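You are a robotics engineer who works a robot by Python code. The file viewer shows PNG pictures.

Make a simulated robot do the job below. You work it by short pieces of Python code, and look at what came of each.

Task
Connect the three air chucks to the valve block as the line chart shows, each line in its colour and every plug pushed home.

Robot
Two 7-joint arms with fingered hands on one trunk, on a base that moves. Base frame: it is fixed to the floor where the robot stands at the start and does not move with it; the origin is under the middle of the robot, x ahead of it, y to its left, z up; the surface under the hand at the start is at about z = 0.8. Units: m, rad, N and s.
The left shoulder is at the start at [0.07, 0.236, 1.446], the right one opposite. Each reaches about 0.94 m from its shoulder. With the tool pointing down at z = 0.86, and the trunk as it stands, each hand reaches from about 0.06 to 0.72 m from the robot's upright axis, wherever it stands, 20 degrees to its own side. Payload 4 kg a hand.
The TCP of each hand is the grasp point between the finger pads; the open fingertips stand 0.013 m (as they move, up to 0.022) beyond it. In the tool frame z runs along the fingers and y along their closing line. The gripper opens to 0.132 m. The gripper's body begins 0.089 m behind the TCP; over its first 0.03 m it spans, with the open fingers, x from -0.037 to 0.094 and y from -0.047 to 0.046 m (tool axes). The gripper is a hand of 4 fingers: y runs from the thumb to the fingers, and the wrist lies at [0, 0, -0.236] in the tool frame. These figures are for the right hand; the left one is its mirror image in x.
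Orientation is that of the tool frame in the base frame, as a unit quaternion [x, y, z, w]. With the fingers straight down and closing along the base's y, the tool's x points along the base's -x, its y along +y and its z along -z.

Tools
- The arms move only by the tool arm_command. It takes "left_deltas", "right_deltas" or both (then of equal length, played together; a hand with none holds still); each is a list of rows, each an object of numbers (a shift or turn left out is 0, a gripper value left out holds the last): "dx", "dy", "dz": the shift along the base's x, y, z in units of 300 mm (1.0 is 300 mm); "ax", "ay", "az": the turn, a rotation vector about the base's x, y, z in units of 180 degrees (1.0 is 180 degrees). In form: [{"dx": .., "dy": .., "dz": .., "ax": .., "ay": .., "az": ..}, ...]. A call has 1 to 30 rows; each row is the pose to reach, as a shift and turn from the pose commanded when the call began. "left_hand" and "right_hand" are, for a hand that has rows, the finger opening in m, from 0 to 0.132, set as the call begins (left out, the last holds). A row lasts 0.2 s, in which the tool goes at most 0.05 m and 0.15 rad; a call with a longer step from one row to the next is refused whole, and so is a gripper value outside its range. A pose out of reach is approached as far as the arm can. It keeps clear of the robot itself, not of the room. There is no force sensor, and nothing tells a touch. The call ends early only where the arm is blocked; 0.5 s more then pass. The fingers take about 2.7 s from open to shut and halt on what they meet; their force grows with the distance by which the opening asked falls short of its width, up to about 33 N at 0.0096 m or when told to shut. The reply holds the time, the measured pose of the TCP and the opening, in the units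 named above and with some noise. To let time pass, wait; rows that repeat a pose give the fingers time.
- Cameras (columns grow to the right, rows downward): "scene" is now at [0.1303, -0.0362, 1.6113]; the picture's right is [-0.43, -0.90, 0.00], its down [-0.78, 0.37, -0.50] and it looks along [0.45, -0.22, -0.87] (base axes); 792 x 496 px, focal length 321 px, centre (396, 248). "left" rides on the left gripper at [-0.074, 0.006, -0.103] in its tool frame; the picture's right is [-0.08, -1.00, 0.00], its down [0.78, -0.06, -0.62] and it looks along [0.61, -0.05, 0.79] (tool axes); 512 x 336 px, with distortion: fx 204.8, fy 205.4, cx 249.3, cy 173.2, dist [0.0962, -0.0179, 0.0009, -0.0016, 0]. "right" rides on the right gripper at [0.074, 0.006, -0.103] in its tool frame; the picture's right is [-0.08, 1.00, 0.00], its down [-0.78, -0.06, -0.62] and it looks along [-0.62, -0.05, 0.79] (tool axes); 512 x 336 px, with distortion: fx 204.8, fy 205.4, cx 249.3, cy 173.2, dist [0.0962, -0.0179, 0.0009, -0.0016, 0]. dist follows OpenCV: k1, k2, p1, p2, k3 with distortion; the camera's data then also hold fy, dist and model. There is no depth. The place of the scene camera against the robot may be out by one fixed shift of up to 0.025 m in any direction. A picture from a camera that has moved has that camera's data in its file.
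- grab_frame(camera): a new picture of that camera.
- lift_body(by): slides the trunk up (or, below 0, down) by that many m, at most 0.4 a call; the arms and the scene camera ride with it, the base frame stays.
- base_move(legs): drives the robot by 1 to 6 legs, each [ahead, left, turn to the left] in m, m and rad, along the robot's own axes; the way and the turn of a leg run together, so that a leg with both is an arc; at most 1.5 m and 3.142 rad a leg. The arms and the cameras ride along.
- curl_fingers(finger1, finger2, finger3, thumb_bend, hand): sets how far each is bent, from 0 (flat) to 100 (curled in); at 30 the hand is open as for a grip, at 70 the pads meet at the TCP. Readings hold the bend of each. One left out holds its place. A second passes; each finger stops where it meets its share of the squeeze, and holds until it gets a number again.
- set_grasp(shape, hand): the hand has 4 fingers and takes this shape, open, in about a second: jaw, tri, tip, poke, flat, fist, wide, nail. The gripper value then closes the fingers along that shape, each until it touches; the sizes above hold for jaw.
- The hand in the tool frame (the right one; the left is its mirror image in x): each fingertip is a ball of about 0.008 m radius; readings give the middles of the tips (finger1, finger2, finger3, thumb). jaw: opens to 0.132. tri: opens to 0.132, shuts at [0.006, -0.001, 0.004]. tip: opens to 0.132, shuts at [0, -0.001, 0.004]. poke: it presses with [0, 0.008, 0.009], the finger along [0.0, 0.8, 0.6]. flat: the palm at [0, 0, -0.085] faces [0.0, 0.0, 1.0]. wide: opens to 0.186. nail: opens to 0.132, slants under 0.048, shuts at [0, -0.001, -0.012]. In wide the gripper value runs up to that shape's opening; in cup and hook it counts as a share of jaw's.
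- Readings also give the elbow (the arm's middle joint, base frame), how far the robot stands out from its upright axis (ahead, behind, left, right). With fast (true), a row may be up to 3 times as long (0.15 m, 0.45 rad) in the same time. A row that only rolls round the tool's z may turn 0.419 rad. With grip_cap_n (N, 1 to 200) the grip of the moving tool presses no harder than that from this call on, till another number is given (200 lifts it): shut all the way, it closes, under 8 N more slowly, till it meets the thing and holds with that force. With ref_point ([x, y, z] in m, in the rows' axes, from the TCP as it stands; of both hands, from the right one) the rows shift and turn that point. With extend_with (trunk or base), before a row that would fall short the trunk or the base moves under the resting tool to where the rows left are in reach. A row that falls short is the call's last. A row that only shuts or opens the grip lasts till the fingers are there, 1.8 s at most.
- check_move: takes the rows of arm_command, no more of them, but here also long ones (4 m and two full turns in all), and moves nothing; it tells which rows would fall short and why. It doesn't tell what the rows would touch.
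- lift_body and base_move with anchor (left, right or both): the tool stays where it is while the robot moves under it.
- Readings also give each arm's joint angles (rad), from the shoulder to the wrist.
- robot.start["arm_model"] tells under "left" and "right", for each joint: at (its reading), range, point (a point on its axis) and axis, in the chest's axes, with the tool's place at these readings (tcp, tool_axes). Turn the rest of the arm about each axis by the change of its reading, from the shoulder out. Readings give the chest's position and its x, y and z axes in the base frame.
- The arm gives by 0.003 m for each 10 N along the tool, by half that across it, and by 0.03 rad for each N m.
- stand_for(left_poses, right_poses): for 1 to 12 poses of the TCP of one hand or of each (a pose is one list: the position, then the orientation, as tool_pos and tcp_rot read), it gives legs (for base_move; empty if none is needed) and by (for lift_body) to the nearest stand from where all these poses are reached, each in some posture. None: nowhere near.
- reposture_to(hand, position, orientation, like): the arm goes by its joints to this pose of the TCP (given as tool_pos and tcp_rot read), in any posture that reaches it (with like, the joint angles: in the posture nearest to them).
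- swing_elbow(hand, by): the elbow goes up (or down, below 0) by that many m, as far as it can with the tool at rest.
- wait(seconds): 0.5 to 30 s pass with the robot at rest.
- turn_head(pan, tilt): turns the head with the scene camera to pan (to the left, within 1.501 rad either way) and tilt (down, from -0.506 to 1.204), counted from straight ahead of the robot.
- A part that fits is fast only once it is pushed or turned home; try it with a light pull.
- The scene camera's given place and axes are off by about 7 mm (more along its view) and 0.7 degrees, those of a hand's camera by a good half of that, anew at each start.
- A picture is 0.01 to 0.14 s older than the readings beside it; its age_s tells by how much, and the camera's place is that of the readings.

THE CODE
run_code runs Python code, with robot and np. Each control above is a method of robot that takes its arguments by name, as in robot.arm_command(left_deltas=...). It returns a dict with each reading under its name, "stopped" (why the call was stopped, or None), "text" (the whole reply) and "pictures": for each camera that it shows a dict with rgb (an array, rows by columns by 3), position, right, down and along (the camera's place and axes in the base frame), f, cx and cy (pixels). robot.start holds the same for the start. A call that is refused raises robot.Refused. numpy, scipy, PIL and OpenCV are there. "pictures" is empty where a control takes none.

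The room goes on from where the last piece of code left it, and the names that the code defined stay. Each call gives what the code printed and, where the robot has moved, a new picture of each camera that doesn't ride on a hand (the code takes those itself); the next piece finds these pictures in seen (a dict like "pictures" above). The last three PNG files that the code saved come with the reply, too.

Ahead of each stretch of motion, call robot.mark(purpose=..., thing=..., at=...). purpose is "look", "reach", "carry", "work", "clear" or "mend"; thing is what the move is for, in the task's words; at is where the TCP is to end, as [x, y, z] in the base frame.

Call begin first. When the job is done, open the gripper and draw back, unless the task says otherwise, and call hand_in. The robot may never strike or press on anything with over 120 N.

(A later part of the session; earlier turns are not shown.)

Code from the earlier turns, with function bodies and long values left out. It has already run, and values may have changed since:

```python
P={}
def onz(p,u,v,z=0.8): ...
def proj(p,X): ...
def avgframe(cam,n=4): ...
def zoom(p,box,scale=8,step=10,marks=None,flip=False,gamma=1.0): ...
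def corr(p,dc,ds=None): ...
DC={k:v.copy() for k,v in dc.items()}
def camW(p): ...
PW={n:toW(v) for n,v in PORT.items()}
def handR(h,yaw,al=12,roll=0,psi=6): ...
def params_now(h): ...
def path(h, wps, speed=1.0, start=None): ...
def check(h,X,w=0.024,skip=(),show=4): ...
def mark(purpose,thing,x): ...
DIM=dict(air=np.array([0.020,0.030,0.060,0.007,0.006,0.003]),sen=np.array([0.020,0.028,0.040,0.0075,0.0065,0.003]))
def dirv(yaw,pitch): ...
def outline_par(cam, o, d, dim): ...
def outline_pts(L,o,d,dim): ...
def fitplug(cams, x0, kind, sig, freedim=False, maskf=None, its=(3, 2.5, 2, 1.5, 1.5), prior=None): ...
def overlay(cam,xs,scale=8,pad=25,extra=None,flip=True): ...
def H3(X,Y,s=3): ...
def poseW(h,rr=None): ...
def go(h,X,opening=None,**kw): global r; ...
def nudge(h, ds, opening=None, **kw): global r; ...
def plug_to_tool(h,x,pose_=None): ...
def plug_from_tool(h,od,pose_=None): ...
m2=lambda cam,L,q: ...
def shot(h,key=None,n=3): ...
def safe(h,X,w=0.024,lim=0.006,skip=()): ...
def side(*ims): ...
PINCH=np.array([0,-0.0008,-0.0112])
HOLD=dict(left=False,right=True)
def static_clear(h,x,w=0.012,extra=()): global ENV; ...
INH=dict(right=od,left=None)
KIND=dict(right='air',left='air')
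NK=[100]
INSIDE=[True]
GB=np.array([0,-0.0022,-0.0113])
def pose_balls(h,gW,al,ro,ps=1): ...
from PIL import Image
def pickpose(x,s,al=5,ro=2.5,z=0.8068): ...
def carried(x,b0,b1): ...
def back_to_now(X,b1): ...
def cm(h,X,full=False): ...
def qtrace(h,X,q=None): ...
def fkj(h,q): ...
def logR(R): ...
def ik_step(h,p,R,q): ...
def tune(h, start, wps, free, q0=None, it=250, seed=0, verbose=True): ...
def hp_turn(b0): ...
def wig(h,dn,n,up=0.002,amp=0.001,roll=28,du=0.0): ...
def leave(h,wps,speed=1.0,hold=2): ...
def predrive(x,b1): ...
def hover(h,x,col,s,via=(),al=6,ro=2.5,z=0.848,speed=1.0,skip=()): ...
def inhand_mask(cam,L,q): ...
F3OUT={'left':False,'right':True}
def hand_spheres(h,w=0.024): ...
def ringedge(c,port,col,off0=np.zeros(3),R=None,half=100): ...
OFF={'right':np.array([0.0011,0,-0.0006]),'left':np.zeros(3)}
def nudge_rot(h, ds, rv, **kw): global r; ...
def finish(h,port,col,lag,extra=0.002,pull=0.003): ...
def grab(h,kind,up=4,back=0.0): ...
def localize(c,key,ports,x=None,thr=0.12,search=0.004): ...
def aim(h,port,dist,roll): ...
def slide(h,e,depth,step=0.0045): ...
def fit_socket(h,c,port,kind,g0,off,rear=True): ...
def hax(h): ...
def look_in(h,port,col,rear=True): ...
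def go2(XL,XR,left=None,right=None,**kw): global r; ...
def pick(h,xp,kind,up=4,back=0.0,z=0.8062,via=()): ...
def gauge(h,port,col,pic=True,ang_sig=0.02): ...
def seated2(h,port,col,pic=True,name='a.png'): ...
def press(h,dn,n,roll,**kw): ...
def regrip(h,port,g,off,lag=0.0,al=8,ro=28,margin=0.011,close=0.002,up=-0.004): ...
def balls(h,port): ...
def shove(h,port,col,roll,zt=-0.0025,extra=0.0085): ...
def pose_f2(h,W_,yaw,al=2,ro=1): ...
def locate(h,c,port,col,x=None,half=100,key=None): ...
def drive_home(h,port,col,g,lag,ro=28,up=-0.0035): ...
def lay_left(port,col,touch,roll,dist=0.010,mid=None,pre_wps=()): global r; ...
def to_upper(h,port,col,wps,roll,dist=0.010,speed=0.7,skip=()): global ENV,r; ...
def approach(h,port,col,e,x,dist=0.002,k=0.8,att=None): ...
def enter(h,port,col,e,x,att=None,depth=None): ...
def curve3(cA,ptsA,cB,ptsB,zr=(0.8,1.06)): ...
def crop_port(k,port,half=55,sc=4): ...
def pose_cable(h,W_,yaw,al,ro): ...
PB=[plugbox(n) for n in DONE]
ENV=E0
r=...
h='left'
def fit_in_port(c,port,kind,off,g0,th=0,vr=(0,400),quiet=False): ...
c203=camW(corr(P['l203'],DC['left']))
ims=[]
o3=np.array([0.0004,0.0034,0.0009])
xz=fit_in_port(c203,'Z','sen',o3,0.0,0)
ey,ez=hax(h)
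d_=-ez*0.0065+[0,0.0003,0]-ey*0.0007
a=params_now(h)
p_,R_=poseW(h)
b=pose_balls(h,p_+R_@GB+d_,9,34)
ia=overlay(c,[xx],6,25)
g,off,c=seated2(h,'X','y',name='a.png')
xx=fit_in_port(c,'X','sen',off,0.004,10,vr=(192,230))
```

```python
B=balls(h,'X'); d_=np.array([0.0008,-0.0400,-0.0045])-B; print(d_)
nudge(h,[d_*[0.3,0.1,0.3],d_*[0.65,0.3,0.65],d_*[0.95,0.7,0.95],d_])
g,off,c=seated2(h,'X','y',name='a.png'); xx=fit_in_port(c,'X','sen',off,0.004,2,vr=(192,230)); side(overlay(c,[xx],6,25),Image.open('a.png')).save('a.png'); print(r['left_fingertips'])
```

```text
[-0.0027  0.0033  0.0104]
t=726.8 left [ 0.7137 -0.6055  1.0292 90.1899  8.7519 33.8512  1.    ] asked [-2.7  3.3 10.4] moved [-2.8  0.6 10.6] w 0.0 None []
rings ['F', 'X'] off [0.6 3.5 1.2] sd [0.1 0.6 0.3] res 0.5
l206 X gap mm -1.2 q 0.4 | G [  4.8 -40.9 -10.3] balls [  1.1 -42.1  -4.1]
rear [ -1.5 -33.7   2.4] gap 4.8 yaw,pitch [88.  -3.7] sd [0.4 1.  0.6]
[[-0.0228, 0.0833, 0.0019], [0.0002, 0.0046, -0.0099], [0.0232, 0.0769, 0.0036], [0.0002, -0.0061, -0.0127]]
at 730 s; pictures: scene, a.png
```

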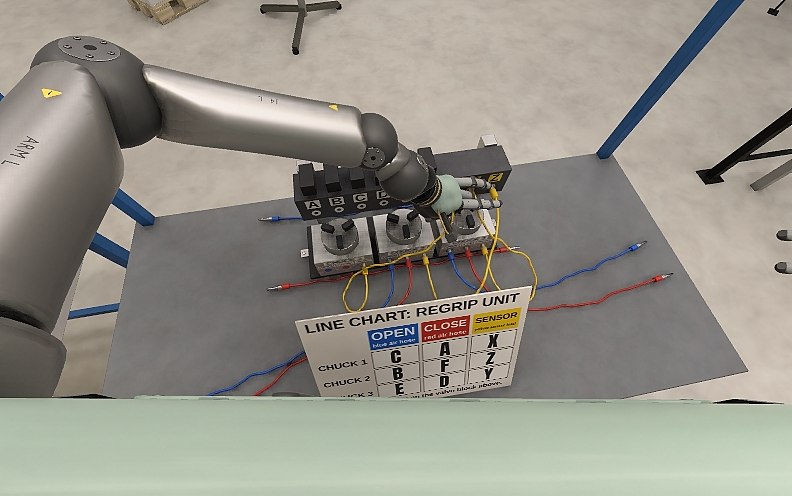

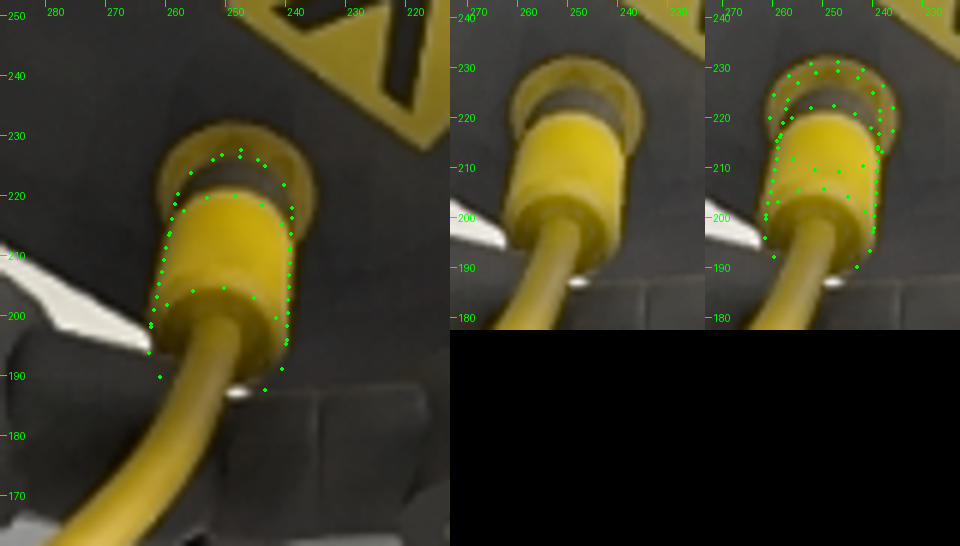

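```python
lag=press(h,0.007,6,34,up=-0.0026,amp=0.0007,du=0.0016)
g,off,c=seated2(h,'X','y',name='a.png'); xx=fit_in_port(c,'X','sen',off,0.002,0,vr=(192,230)); side(overlay(c,[xx],6,25),Image.open('a.png')).save('a.png'); print(lag,r['left_fingertips'])
```

```text
t=733.8 left [ 0.7161 -0.5973  1.0268 90.1715  8.8    33.9508  1.    ] asked [ 1.6  7.  -2.6] moved [ 2.4  8.2 -2.4] w 0.0 None []
rings ['X'] off [0.3 3.3 1. ] sd [0.4 1.  0.6] res 0.0
l207 X gap mm 0.0 q 0.34 | G [  6.8 -32.9 -12.8] balls [  3.1 -34.   -6.6]
rear [ -3.  -34.4   7.3] gap 6.3 yaw,pitch [ 85.2 -11.3] sd [0.3 1.  0.6]
-0.0012426356544268683 [[-0.0234, 0.0926, -0.0039], [-0.0003, 0.0043, -0.0099], [0.022, 0.0875, -0.0015], [0.0002, -0.0061, -0.0127]]
at 737 s; pictures: scene, a.png
```

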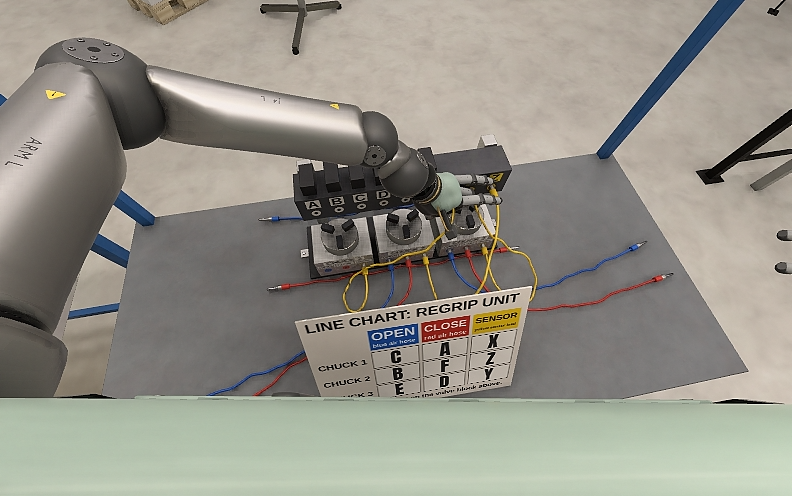

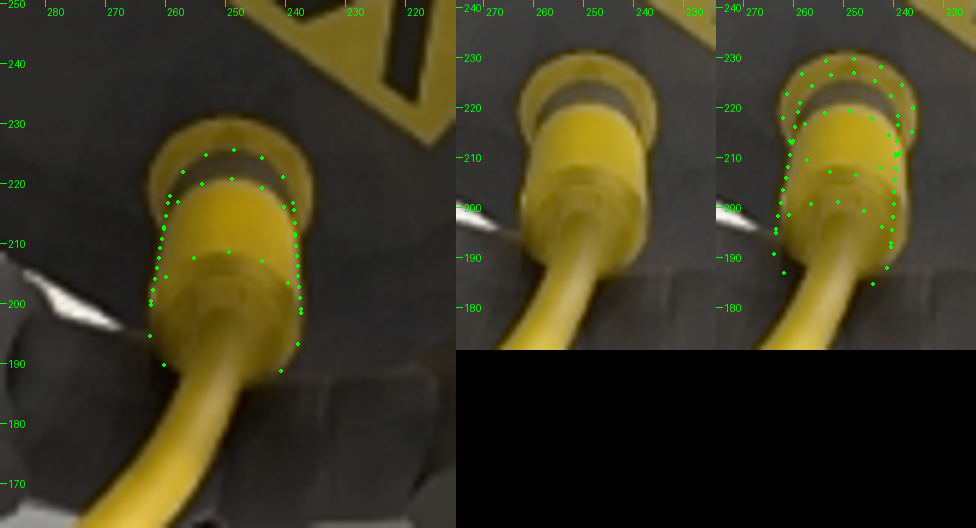

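```python
d_=np.array([0.003,0.0003,-0.0095]); nudge(h,[d_*0.25,d_*0.55,d_*0.85,d_])
B=balls(h,'X'); ey,ez=hax(h); d_=np.array([0.0012,-0.0435,-0.0120])-B-ey*0.001; print(B,d_)
nudge(h,[[0,0,0],d_*[0.2,0,0.2],d_*[0.5,0,0.5],d_*[0.8,0.1,0.8],d_*[1,0.6,1],d_],opening=0.020)
g,off,c=seated2(h,'X','y',name='a.png'); xx=fit_in_port(c,'X','sen',off,0.004,12,vr=(0,230)); side(overlay(c,[xx],6,35),Image.open('a.png')).save('a.png'); print(r['left_fingertips'])
```

```text
t=740.5 left [ 0.7189 -0.5971  1.017  90.1222  8.7947 33.8256  1.    ] asked [ 3.   0.3 -9.5] moved [ 2.8  0.2 -9.8] w 0.0 None []
[ 0.0059 -0.0338 -0.0164] [-0.0055 -0.0097  0.0038]
t=744.7 left [ 0.7139 -0.6067  1.023  90.0318  8.8843 33.9246  1.    ] asked [-5.5 -9.7  3.8] moved [-5.  -9.5  6. ] w 0.0199 None []
rings ['F', 'X'] off [-0.5  3.7  0.1] sd [0.1 0.6 0.3] res 0.9
l208 X gap mm 8.2 q 0.29 | G [  3.9 -41.9 -17.6] balls [  0.2 -43.  -11.4]
rear [ -1.3 -30.2  -9.5] gap 2.7 yaw,pitch [87.5 17.6] sd [0.5 1.2 0.7]
[[-0.0225, 0.1032, -0.0127], [-0.0003, 0.0183, -0.011], [0.0235, 0.0979, -0.0076], [-0.0005, -0.0199, -0.0127]]
at 745 s; pictures: scene, a.png
```

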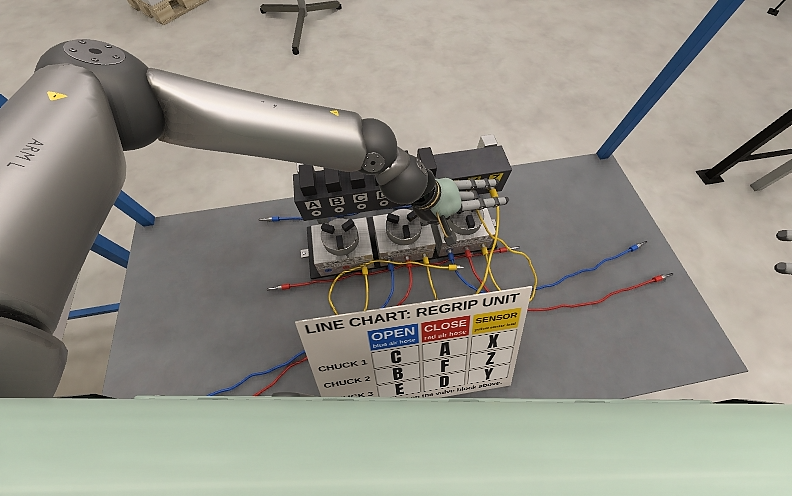

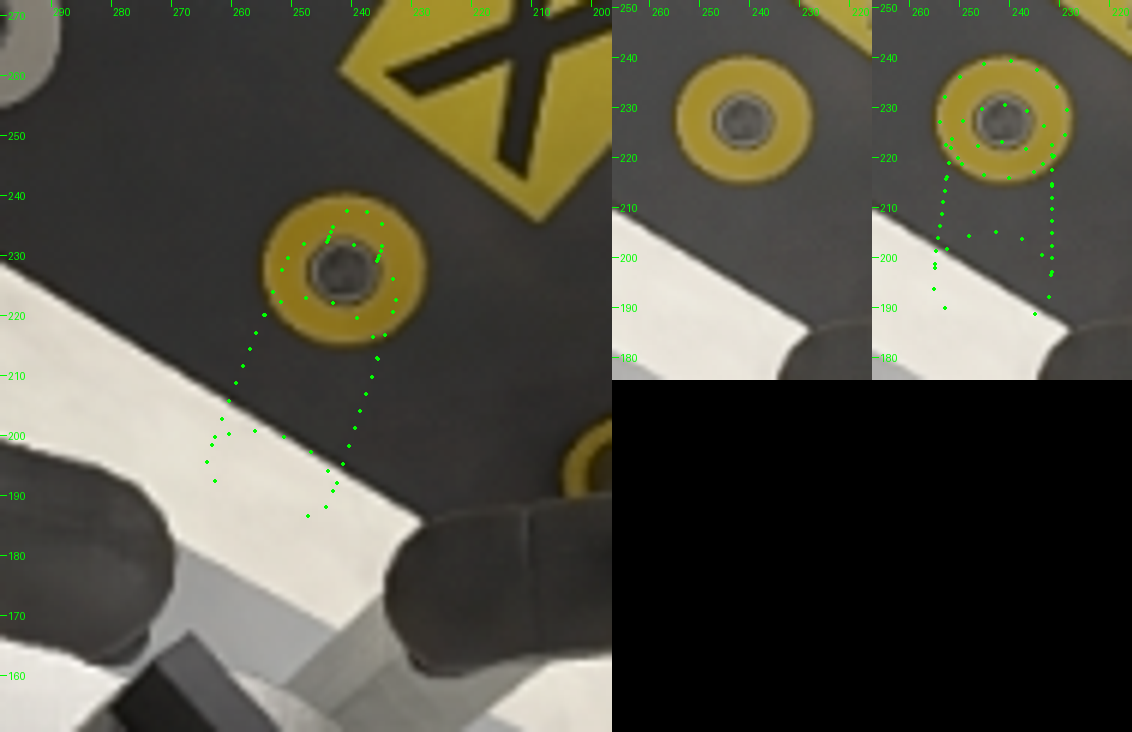

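```python
c6_=shot('left','l_fall3',n=5); Image.fromarray(c6_['rgb']).rotate(180).resize((1536,1008),Image.LANCZOS).save('a.png')
p=avgframe('scene',5); P['s_fall3']=p; Image.fromarray(p['rgb'][150:350,280:560]).resize((1400,1000),Image.LANCZOS).save('b.png')
```

```text
at 745 s; pictures: a.png, b.png
```

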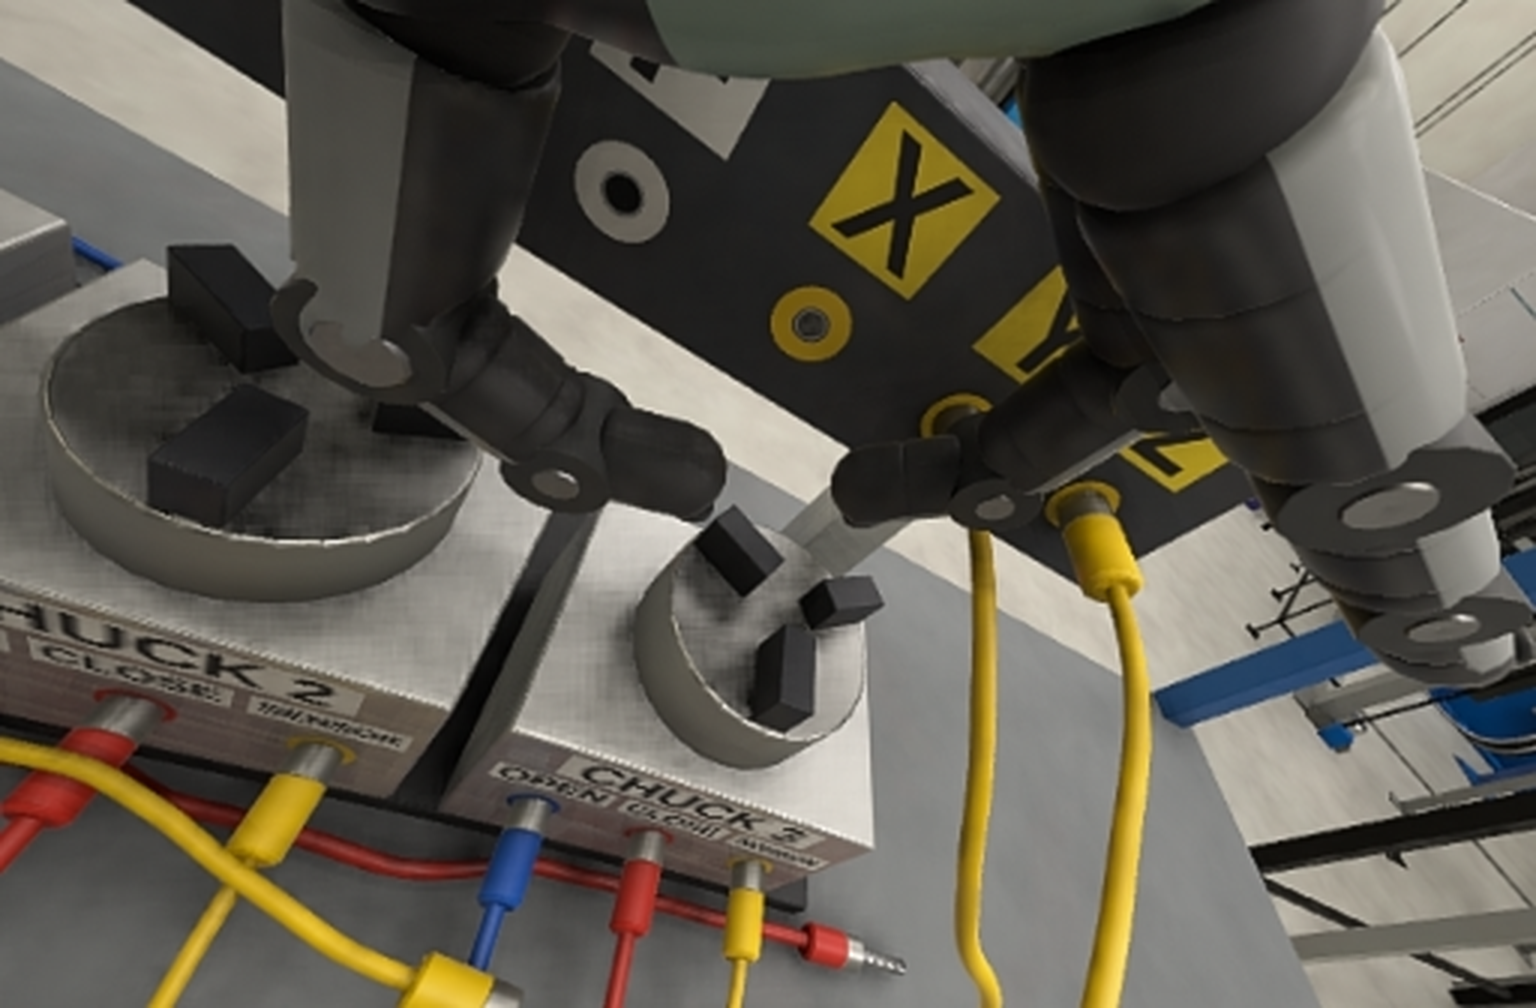

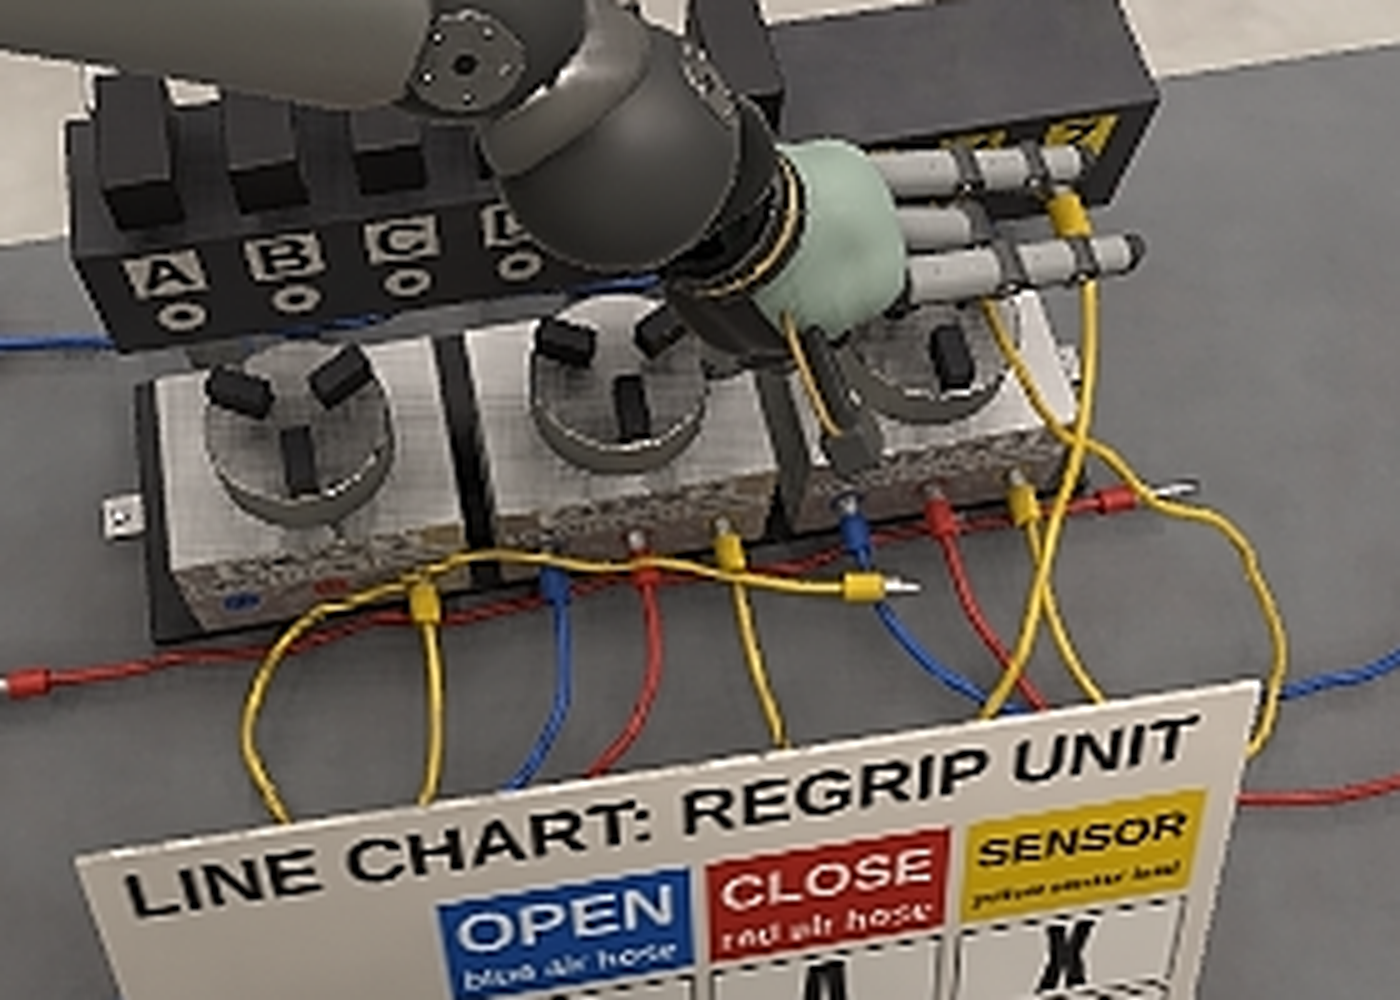

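```python
print(DC.keys())
cs=camW(corr(P['s_fall3'],DC['scene'])) if 'scene' in DC else None
S5=lambda X_,Y_:(280+X_/5-.5,150+Y_/5-.5)
# offset of the scene view from the home plugs' rear ends
for nm,px in(('2y',(734,570)),('3b',(857,545)),('2r',(648,585))):
    print(nm,np.round(proj(cs,[PW[nm]+[0,-0.029,0]])[0]-S5(*px),1))
for z in(0.845,0.855,0.865):
    print(z,np.round(onz(cs,*S5(846,586),z),4),np.round(onz(cs,*S5(917,586),z),4),'| hand',np.round(onz(c6_,*H3(418,985),z),4))
```

```text
dict_keys(['scene', 'right', 'left'])
2y [-0.7  0.9]
3b [0.1 1.6]
2r [-0.9  0.9]
0.845 [ 0.7191 -0.6565  0.845 ] [ 0.7552 -0.6631  0.845 ] | hand [ 0.7167 -0.6637  0.845 ]
0.855 [ 0.7165 -0.6603  0.855 ] [ 0.7521 -0.6668  0.855 ] | hand [ 0.715 -0.665  0.855]
0.865 [ 0.7139 -0.6641  0.865 ] [ 0.7491 -0.6705  0.865 ] | hand [ 0.7132 -0.6663  0.865 ]
at 745 s; pictures: none, as the robot has not moved
```

```python
HOLD['left']=False; INSIDE[0]=False; F3OUT['left']=False
for yaw,al,ro in [(-10,0,-10),(-10,0,-14),(-10,0,-18),(-10,0,-22),(-10,5,-16),(0,0,-16),(-20,0,-16)]:
    R=handR('left',yaw,al,ro,0); xc=np.r_[np.array([0.7065,-0.6625,0.851])-R@GB+R@PINCH,yaw,al,ro,0]; print(yaw,al,ro,static_clear('left',xc,0.016,PB))
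R=handR('left',-10,0,-16,0); xc=np.r_[np.array([0.7065,-0.6625,0.851])-R@GB+R@PINCH,-10,0,-16,0]
hv=xc+[-0.002,-0.008,0.032,0,0,0,0]
a=params_now('left'); wps=[(0.70,-0.625,1.05,88,9,30,0),(0.665,-0.665,1.03,60,6,8,0),(0.68,-0.672,0.95,10,2,-10,0),tuple(hv)]
X=path('left',wps+[tuple(xc)],speed=0.9); E0=ENV; ENV=E0+PB; cm('left',X); check('left',X,0.02,show=6); ENV=E0
```

```text
-10 0 -10 blocks:thumb -9, plug3b:thumb 5, gusset:f3 15, chartbase:f3 21, chuck:thumb 22
-10 0 -14 blocks:thumb -6, plug3b:thumb 6, chartbase:f3 14, gusset:f3 14, table:f3 20
-10 0 -18 blocks:thumb -2, plug3b:thumb 7, chartbase:f3 7, table:f3 13, gusset:f3 14
-10 0 -22 chartbase:f3 1, blocks:thumb 3, table:f3 7, plug3b:thumb 8, chart:wrist 9
-10 5 -16 blocks:thumb -4, plug3b:thumb 7, chartbase:f1 10, gusset:f3 14, table:f1 16
0 0 -16 blocks:thumb -4, plug3b:thumb 9, chartbase:f3 11, table:f3 17, gusset:f3 21
-20 0 -16 blocks:thumb -2, plug3b:thumb 4, chartbase:f3 11, table:f3 17, gusset:f3 18
CM: every row is in reach
rows 20 ikerr 0.0 q [ 1.26 -0.37 -2.35  1.1  -0.87 -0.27  0.04] elb [ 0.48 -0.71  1.33] | blocks:thumb@19 -5, plug3b:thumb@19 7, chartbase:f3@19 11, gusset:f3@18 14, table:f3@19 17, chuck:thumb@19 24
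at 745 s; pictures: scene
```

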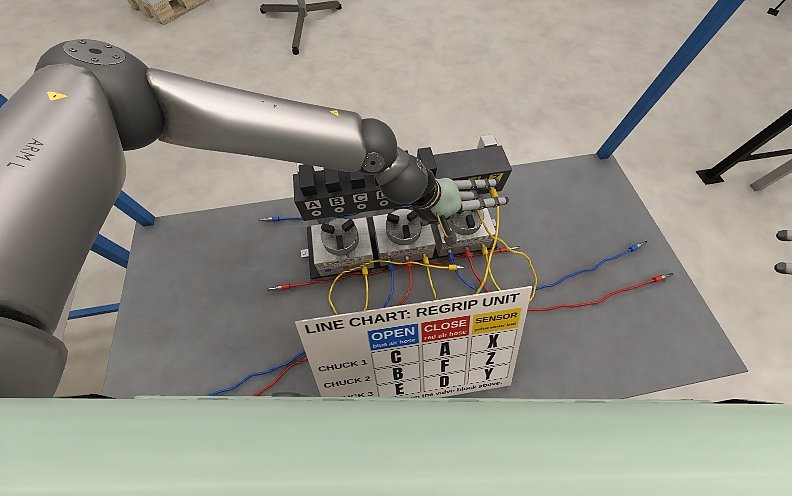

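```python
R=handR('left',-10,0,-20,0); xc=np.r_[np.array([0.7065,-0.666,0.851])-R@GB+R@PINCH,-10,0,-20,0]
hv=xc+[-0.002,-0.006,0.030,0,0,0,0]
wps=[(0.70,-0.625,1.05,88,9,30,0),(0.665,-0.665,1.03,60,6,8,0),(0.68,-0.672,0.95,10,2,-12,0),tuple(hv)]
X=path('left',wps,speed=0.9); E0=ENV; ENV=E0+PB; ok=cm('left',np.vstack([X,[xc]])) and safe('left',X,0.02,lim=0.004); ENV=E0
if ok:
    mark('mend','yellow sensor lead of chuck 1',xc); go('left',X,opening=0.020)
    c7_=shot('left','l_cab7',n=5); Image.fromarray(c7_['rgb']).rotate(180).resize((1536,1008),Image.LANCZOS).save('a.png')
```

```text
CM: every row is in reach
rows 19 ikerr 0.0 q [ 1.32 -0.36 -2.3   1.26 -0.94 -0.39  0.15] elb [ 0.48 -0.7   1.35] | gusset:f3@18 14, chart:wrist@18 14, blocks:thumb@18 18, bar:f3@0 28
t=748.9 left [  0.7036  -0.6739   0.8796  -9.9644   0.2458 -20.055    0.    ] err mm [-0.7 -0.6 -0.8] w 0.02 elb [ 0.45 -0.7   1.32] q [ 1.22 -0.26 -2.13  1.25 -1.03 -0.54  0.01] []
at 749 s; pictures: scene, a.png
```

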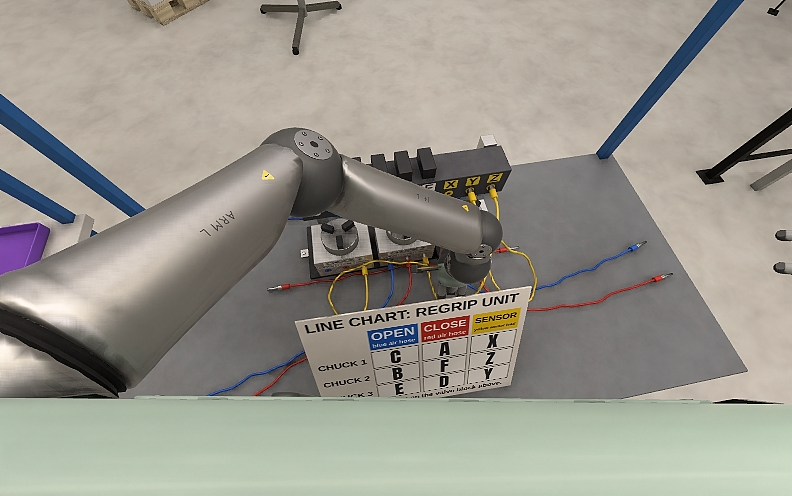

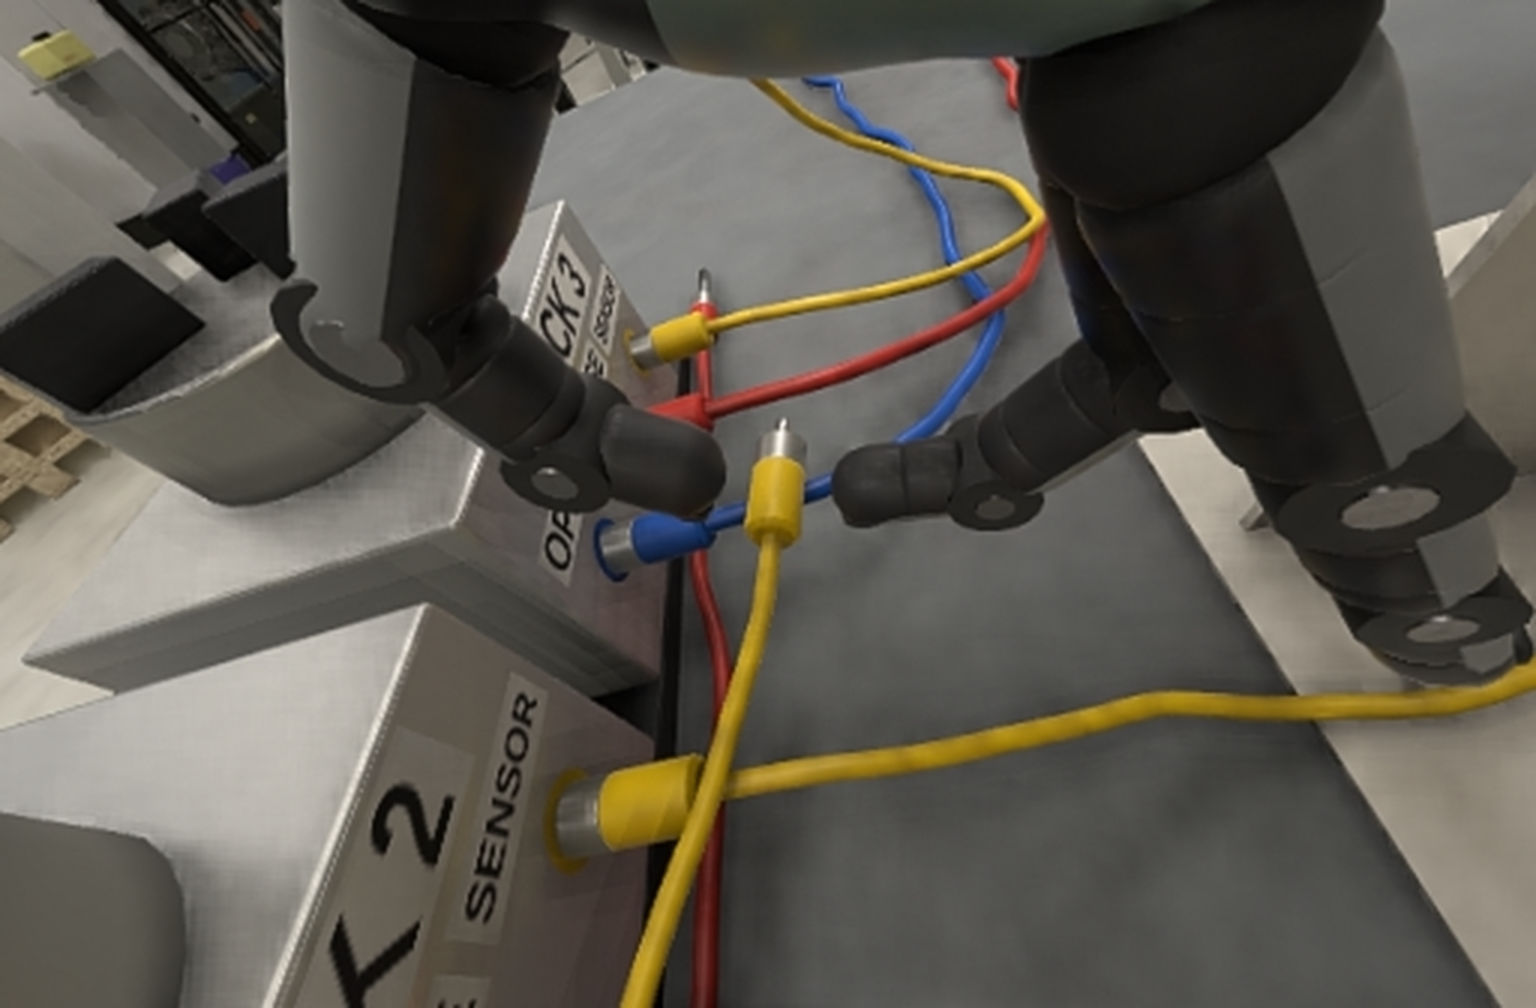

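```python
x2,sd=fitplug([c7_],np.r_[PW['2y']+[0,-0.029,0],np.pi/2,0],'sen',[.006,.006,.0001,.001,.001],maskf=m2); print('2y z fixed',np.round((x2[:3]-PW['2y']-[0,-0.029,0])*1000,1))
x2f,sd=fitplug([c7_],x2[:5],'sen',[.006,.006,.006,.001,.001],maskf=m2); print('2y free',np.round((x2f[:3]-PW['2y']-[0,-0.029,0])*1000,1),np.round(sd[:3]*1000,1))
x3,sd=fitplug([c7_],np.r_[PW['3y']+[0,-0.029,0],np.pi/2,0],'sen',[.01,.006,.0001,.001,.001],maskf=m2); print('3y z fixed',np.round((x3[:3]-PW['3y']-[0,-0.029,0])*1000,1))
ims=[overlay(c7_,[x2f],4,10)]
for z in(0.847,0.852,0.857):
    p0=onz(c7_,*H3(772,528),z); xx,sd=fitplug([c7_],np.r_[p0,np.radians(-10),0],'sen',[.006,.006,.006,.2,.15],maskf=m2); print(z,np.round(xx[:3],4),np.round(np.degrees(xx[3:5]),1),np.round(sd[:3]*1000,1)); ims.append(overlay(c7_,[xx],7,10))
xx,sd=fitplug([c7_,c6_],xx[:5],'sen',[.006,.006,.006,.2,.15],maskf=lambda cam,L,q:m2(cam,L,q)*(q[:,1]>2)); print('two',np.round(xx[:3],4),np.round(np.degrees(xx[3:5]),1),np.round(sd[:3]*1000,1))
side(*ims).save('a.png'); zoom(c6_,(330,0,390,30),10,flip=True,marks=proj(c6_,outline_pts(outline_par(c6_,xx[:3],dirv(*xx[3:5]),xx[5:]),xx[:3],dirv(*xx[3:5]),xx[5:])[0])).save('b.png')
```

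```text
2y z fixed [-1.  -2.3 -0. ]
2y free [-0.8 -2.  -0.5] [0.3 0.5 0.8]
3y z fixed [-0.2 -2.2 -0. ]
0.847 [ 0.7155 -0.6619  0.8486] [-9.1 -1.4] [1.3 0.5 1.5]
0.852 [ 0.7144 -0.6623  0.8497] [-9. -2.] [1.3 0.5 1.5]
0.857 [ 0.7138 -0.6624  0.8504] [-9.  -2.5] [1.4 0.5 1.5]
two [ 0.713  -0.664   0.8541] [ -6.5 -10. ] [0.3 0.2 0.5]
at 749 s; pictures: a.png, b.png
```

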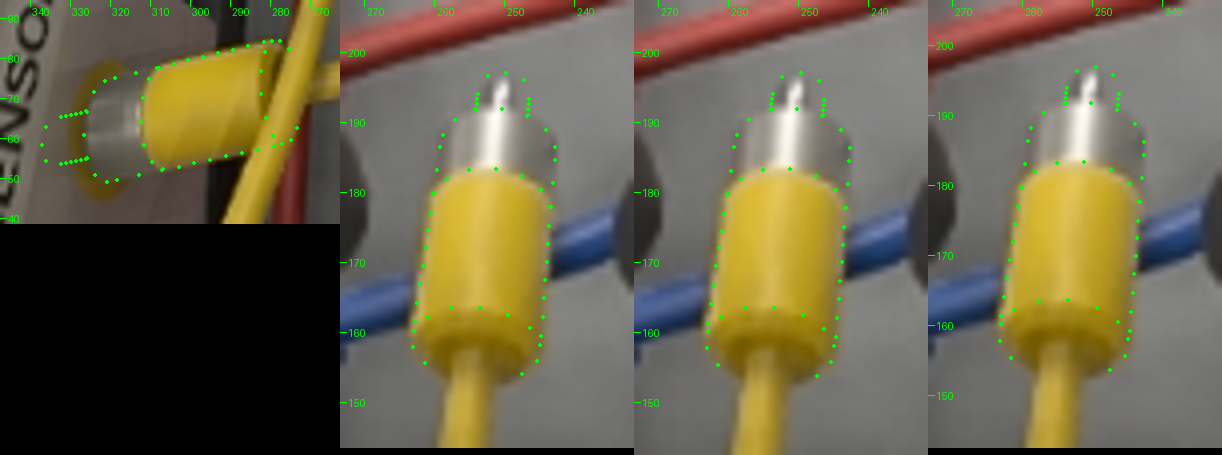

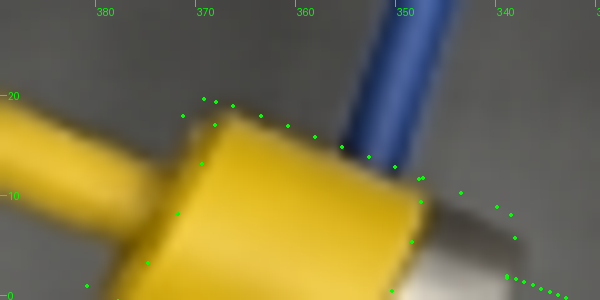

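```python
h='left'; yaw,al,ro=-9,-1,-20.5; R=handR(h,yaw,al,ro,0); cab=np.array([0.7043,-0.6617,0.8526])
gb=cab+R[:,2]*0.001+R[:,1]*0.0035; xc=np.r_[gb-R@GB+R@PINCH,yaw,al,ro,0]
print(np.round(xc,4),static_clear(h,xc+[0.0008,0.0022,0,0,0,0,0],0.020,PB))
a=params_now(h); m=a+(xc-a)*0.6; m[1]=a[1]+(xc[1]-a[1])*0.4
X=path(h,[tuple(m),tuple(xc)],speed=0.25); go(h,X)
c=shot(h,'l_cab8',n=5); p_,R_=poseW(h)
xx,sd=fitplug([c],np.r_[0.7135,-0.663,0.852,np.radians(-8),-0.05],'sen',[.004,.004,.004,.2,.15],maskf=m2); print(np.round(xx[:3],4),np.round(np.degrees(xx[3:5]),1),np.round(sd[:3]*1000,1),'tool',plug_to_tool(h,xx,(p_,R_)))
side(overlay(c,[xx],5,35),Image.fromarray(c['rgb']).rotate(180)).save('a.png'); print(r['left_fingertips'])
```

```text
[  0.7036  -0.6658   0.8499  -9.      -1.     -20.5      0.    ] blocks:thumb 0, chartbase:f3 2, table:f3 8, plug3b:thumb 9, chart:wrist 14
t=750.3 left [  0.7038  -0.6648   0.8505  -8.9094  -0.8204 -20.1942   0.    ] err mm [0.2 1.1 0.7] w 0.02 elb [ 0.44 -0.71  1.28] q [ 1.07 -0.24 -2.03  1.1  -1.01 -0.64 -0.18] []
[ 0.7141 -0.6623  0.85  ] [-8.4 -0.5] [1.  0.3 0.9] tool (array([ 0.0098, -0.0044, -0.0094]), array([ 1.    , -0.0049, -0.004 ]))
[[-0.0225, 0.1032, -0.0127], [-0.0003, 0.0183, -0.011], [0.0235, 0.0979, -0.0076], [-0.0005, -0.0199, -0.0127]]
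at 750 s; pictures: scene, a.png
```

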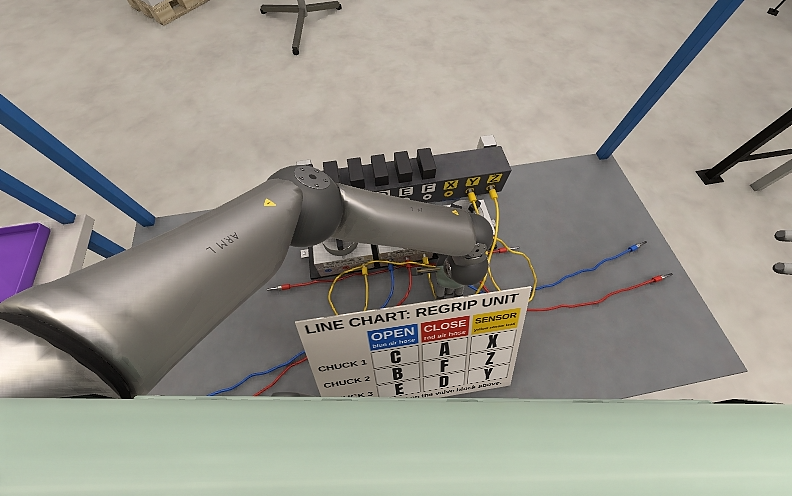

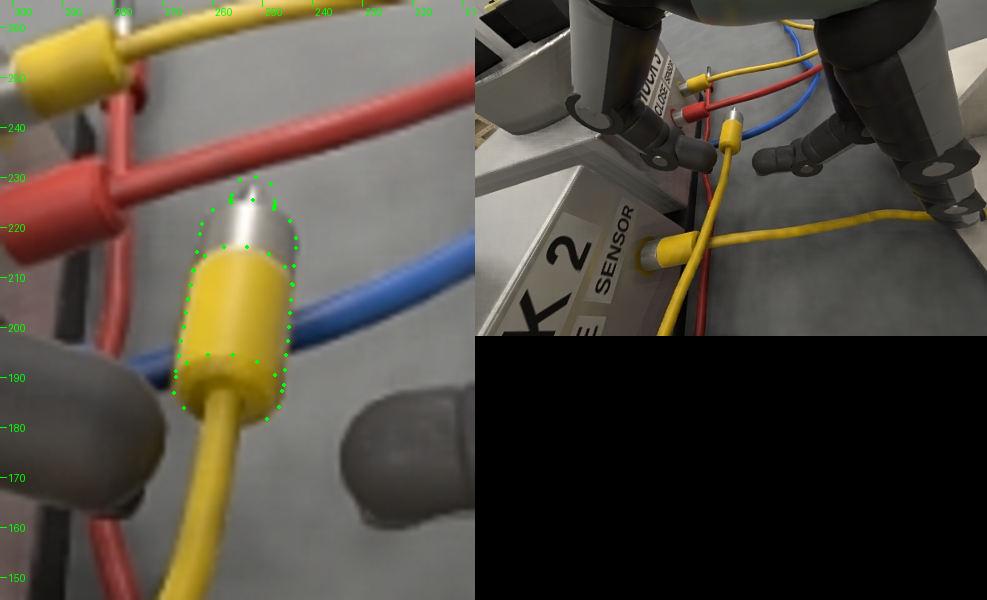

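```python
x2b,sd=fitplug([c],np.r_[PW['2y']+[-0.001,-0.031,0],np.pi/2,0],'sen',[.006,.006,.0001,.001,.001],maskf=m2); print('2y z fixed',np.round((x2b[:3]-PW['2y']-[0,-0.029,0])*1000,1))
x3b,sd=fitplug([c],np.r_[PW['3y']+[-0.001,-0.031,0],np.pi/2,0],'sen',[.006,.006,.0001,.001,.001],maskf=m2); print('3y z fixed',np.round((x3b[:3]-PW['3y']-[0,-0.029,0])*1000,1))
for nm in('2y','3y'):
    xr,sd=fitplug([c,c7_],np.r_[PW[nm]+[-0.001,-0.031,0],np.pi/2,0],'sen',[.006,.006,.006,.001,.001],maskf=m2); print(nm,'two views',np.round((xr[:3]-PW[nm]-[0,-0.029,0])*1000,1),np.round(sd[:3]*1000,1))
xb,sd=fitplug([c,c7_],xx[:5],'sen',[.004,.004,.004,.2,.15],maskf=m2); print(np.round(xb[:3],4),np.round(np.degrees(xb[3:5]),1),np.round(sd[:3]*1000,1),'tool',plug_to_tool(h,xb,(p_,R_)))
```

```text
2y z fixed [-1.1 -2.  -0. ]
3y z fixed [-0.3 -2.2  0. ]
2y two views [-0.9 -1.9 -0.3] [0.2 0.3 0.4]
3y two views [-0.2 -2.1 -0. ] [1.1 0.4 0.6]
[ 0.7138 -0.6624  0.8503] [-8.7 -1.4] [0.7 0.3 0.7] tool (array([ 0.0096, -0.0044, -0.0098]), array([0.9999, 0.0051, 0.0104]))
at 750 s; pictures: none, as the robot has not moved
```

```python
d_=np.array([0.0004,-0.0008,-0.0014]); nudge(h,[d_,d_,d_],opening=0.0,grip_cap_n=5); print(r['left_fingertips'],r['left_bend'])
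c=shot(h,'l_cab9',n=5); p_,R_=poseW(h)
xx,sd=fitplug([c],xb[:5]+[0,-0.002,0,0,0],'sen',[.004,.004,.004,.2,.15],maskf=lambda cam,L,q:m2(cam,L,q)*(q[:,1]>190)); print(np.round(xx[:3],4),np.round(np.degrees(xx[3:5]),1),np.round(sd[:3]*1000,1),'tool',plug_to_tool(h,xx,(p_,R_)))
side(overlay(c,[xx],6,30),Image.fromarray(c['rgb']).rotate(180)).save('a.png')
```

```text
t=751.3 left [  0.7039  -0.6658   0.8491  -9.0048  -1.2329 -20.4356   0.    ] asked [ 0.4 -0.8 -1.4] moved [ 0.1 -1.  -1.4] w 0.0025 None []
[[-0.0225, 0.1032, -0.0127], [-0.0001, 0.0079, -0.012], [0.0235, 0.0979, -0.0076], [0.0001, -0.0111, -0.012]] [0.0, 74.0, 5.0, 87.0]
[ 0.7131 -0.6657  0.8492] [-8.1  1.8] [1.4 0.4 1.2] tool (array([ 0.009 , -0.0023, -0.011 ]), array([ 0.9987, -0.0248, -0.045 ]))
at 752 s; pictures: scene, a.png
```

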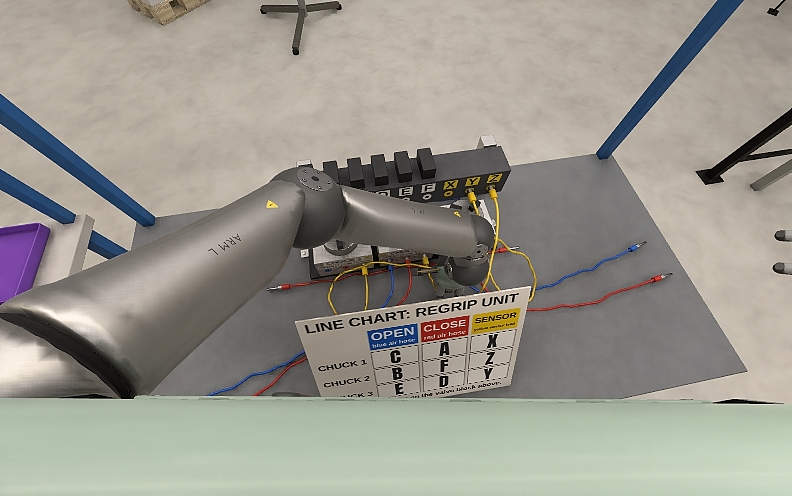

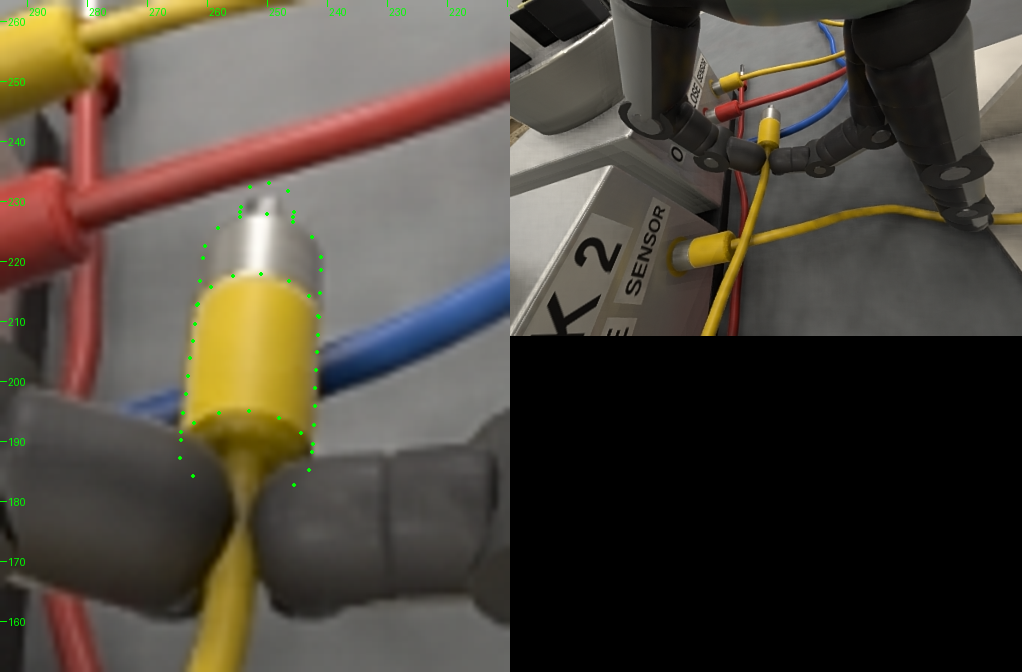

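```python
nudge(h,[[0,-0.002,0.006],[-0.001,-0.004,0.016],[-0.003,-0.005,0.03],[-0.006,-0.005,0.045],[-0.008,-0.005,0.052]],opening=0.0,grip_cap_n=8); print(r['left_fingertips'],r['left_bend'])
def fit_cablegrip(h,c,od,zc=-0.0103,ang=0.25):
    p,R=poseW(h); x0=plug_from_tool(h,od)
    def prior(y):
        o,d=plug_to_tool(h,y,(p,R)); t=-o[0]/d[0]; return [((o+0.6*t*d)[2]-zc)/0.0008,(d[2]-od[1][2])/ang]
    x,sd=fitplug([c],x0,'sen',[.004,.004,.004,.2,.2],maskf=lambda cam,L,q:(q[:,1]>191)*1.0,prior=prior,its=(4,3,2,1.5,1.5))
    od=plug_to_tool(h,x,(p,R)); print('rear',od[0],'alpha',round(np.degrees(np.arcsin(od[1][2])),1),'psi',round(np.degrees(-np.arcsin(od[1][1])),1),'| yaw,pitch',np.round(np.degrees(x[3:5]),1)); return x,od
c=shot(h,'l_cab10',n=5); x,od=fit_cablegrip(h,c,(np.array([0.009,-0.0023,-0.0105]),np.array([1.,0,0])))
side(overlay(c,[x],6,30),Image.fromarray(c['rgb']).rotate(180)).save('a.png')
```

```text
t=753.7 left [  0.6967  -0.6686   0.9015  -9.0867  -1.2419 -20.7315   0.    ] asked [-8. -5. 52.] moved [-7.2 -2.9 52.4] w 0.0001 None []
[[-0.0233, 0.0946, -0.0045], [0.0002, 0.0068, -0.0098], [0.0234, 0.0883, -0.0021], [-0.0005, -0.0112, -0.0115]] [9.0, 75.0, 17.0, 87.0]
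rear [ 0.0091 -0.0021 -0.0105] alpha 0.3 psi -0.6 | yaw,pitch [-9.1 -1.7]
at 754 s; pictures: scene, a.png
```

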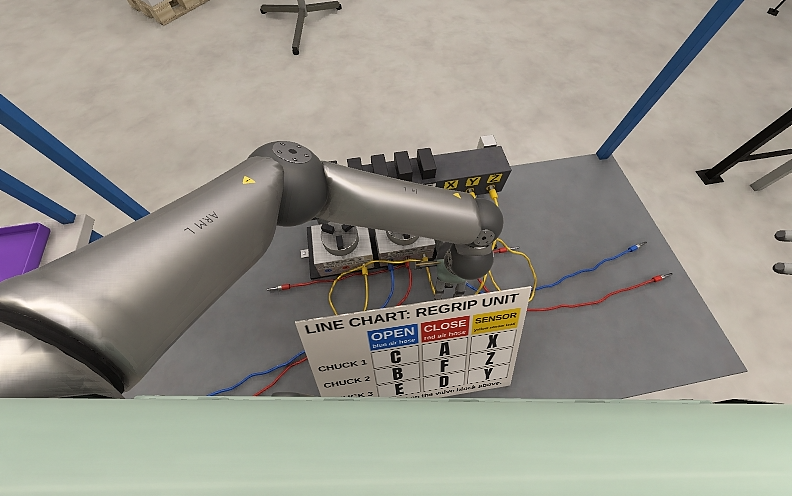

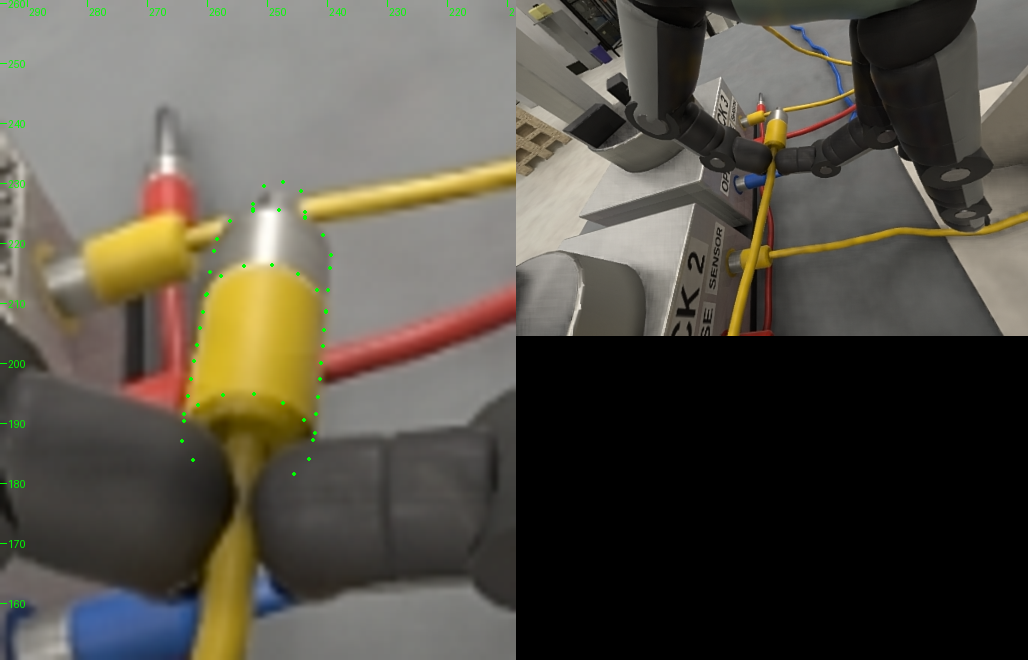

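```python
INH[h]=od; HOLD[h]=True; KIND[h]='sen'; INSIDE[0]=False
def pose_tip2(h,tipW,al,ro,ps):
    o,d=INH[h]; R=handR(h,90,al,ro,ps); return np.r_[tipW-R@(o+d*DIM[KIND[h]][2])+R@PINCH,90,al,ro,ps]
OFF[h]=np.array([0,0.003,0.0006]); pre=pose_tip2(h,PW['X']-OFF[h]+[0,-0.011,0],0,29,0)
X=path(h,[(0.675,-0.672,0.965,15,0,-10,0),(0.675,-0.66,1.035,58,2,10,0),tuple(pre+[-0.008,-0.012,0.010,-5,0,-2,0]),tuple(pre)],speed=0.55)
E0=ENV; ENV=E0+PB; ok=cm(h,X) and safe(h,X,0.004,lim=0.004); ENV=E0
def gauge2(h,port,col,ang=0.1):
    NK[0]+=1; key=h[0]+str(NK[0]); c=shot(h,key); x,od=fit_cablegrip(h,c,INH[h],ang=ang); INH[h]=od
    off=locate(h,c,port,col,x); e=x[:3]+x[7]*dirv(*x[3:5])+off-PW[port]; print(key,'tip-port mm',np.round(e*1000,1))
    M=np.vstack([proj(c,outline_pts(outline_par(c,x[:3],dirv(*x[3:5]),x[5:]),x[:3],dirv(*x[3:5]),x[5:])[0]),proj(c,[PW[port]-off])])
    lo=np.floor(M.min(0)-18).astype(int); hi=np.ceil(M.max(0)+16).astype(int); bx=(lo[0],lo[1],hi[0],hi[1])
    side(Image.fromarray(c['rgb']).rotate(180),zoom(c,bx,6,flip=True,gamma=0.65),zoom(c,bx,6,flip=True,gamma=0.65,marks=M)).save('a.png'); return e,off,x,c
if ok:
    mark('carry','yellow sensor lead of chuck 1 to port X',pre); go(h,X); print(r['left_fingertips']); e,off,x,c=gauge2(h,'X','y',ang=0.25)
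```

```text
CM: every row is in reach
rows 28 ikerr 0.0002 q [ 1.08  0.25 -1.37  1.56 -1.09 -0.36  1.24] elb [ 0.29 -0.66  1.29] | bar:plug@27 14, plugZ:f3@27 25, chart:wrist@0 26, plugY:f2@27 27
t=759.7 left [ 0.7121 -0.6232  1.0333 90.3524 -0.1887 29.3387  0.    ] err mm [-0.3 -1.3 -1. ] w 0.0001 elb [ 0.28 -0.64  1.33] q [ 1.22  0.27 -1.56  1.61 -0.96 -0.27  1.36] []
[[-0.0233, 0.0946, -0.0045], [0.0002, 0.0068, -0.0098], [0.0234, 0.0883, -0.0021], [-0.0005, -0.0112, -0.0115]]
rear [ 0.0094 -0.0017 -0.0104] alpha -2.4 psi 0.3 | yaw,pitch [91.7  1.7]
rings ['F', 'X'] off [-0.   3.3  0.5] sd [0.1 0.5 0.3] res 0.0
l209 tip-port mm [ -1.6 -11.7   0.1]
at 760 s; pictures: scene, a.png
```

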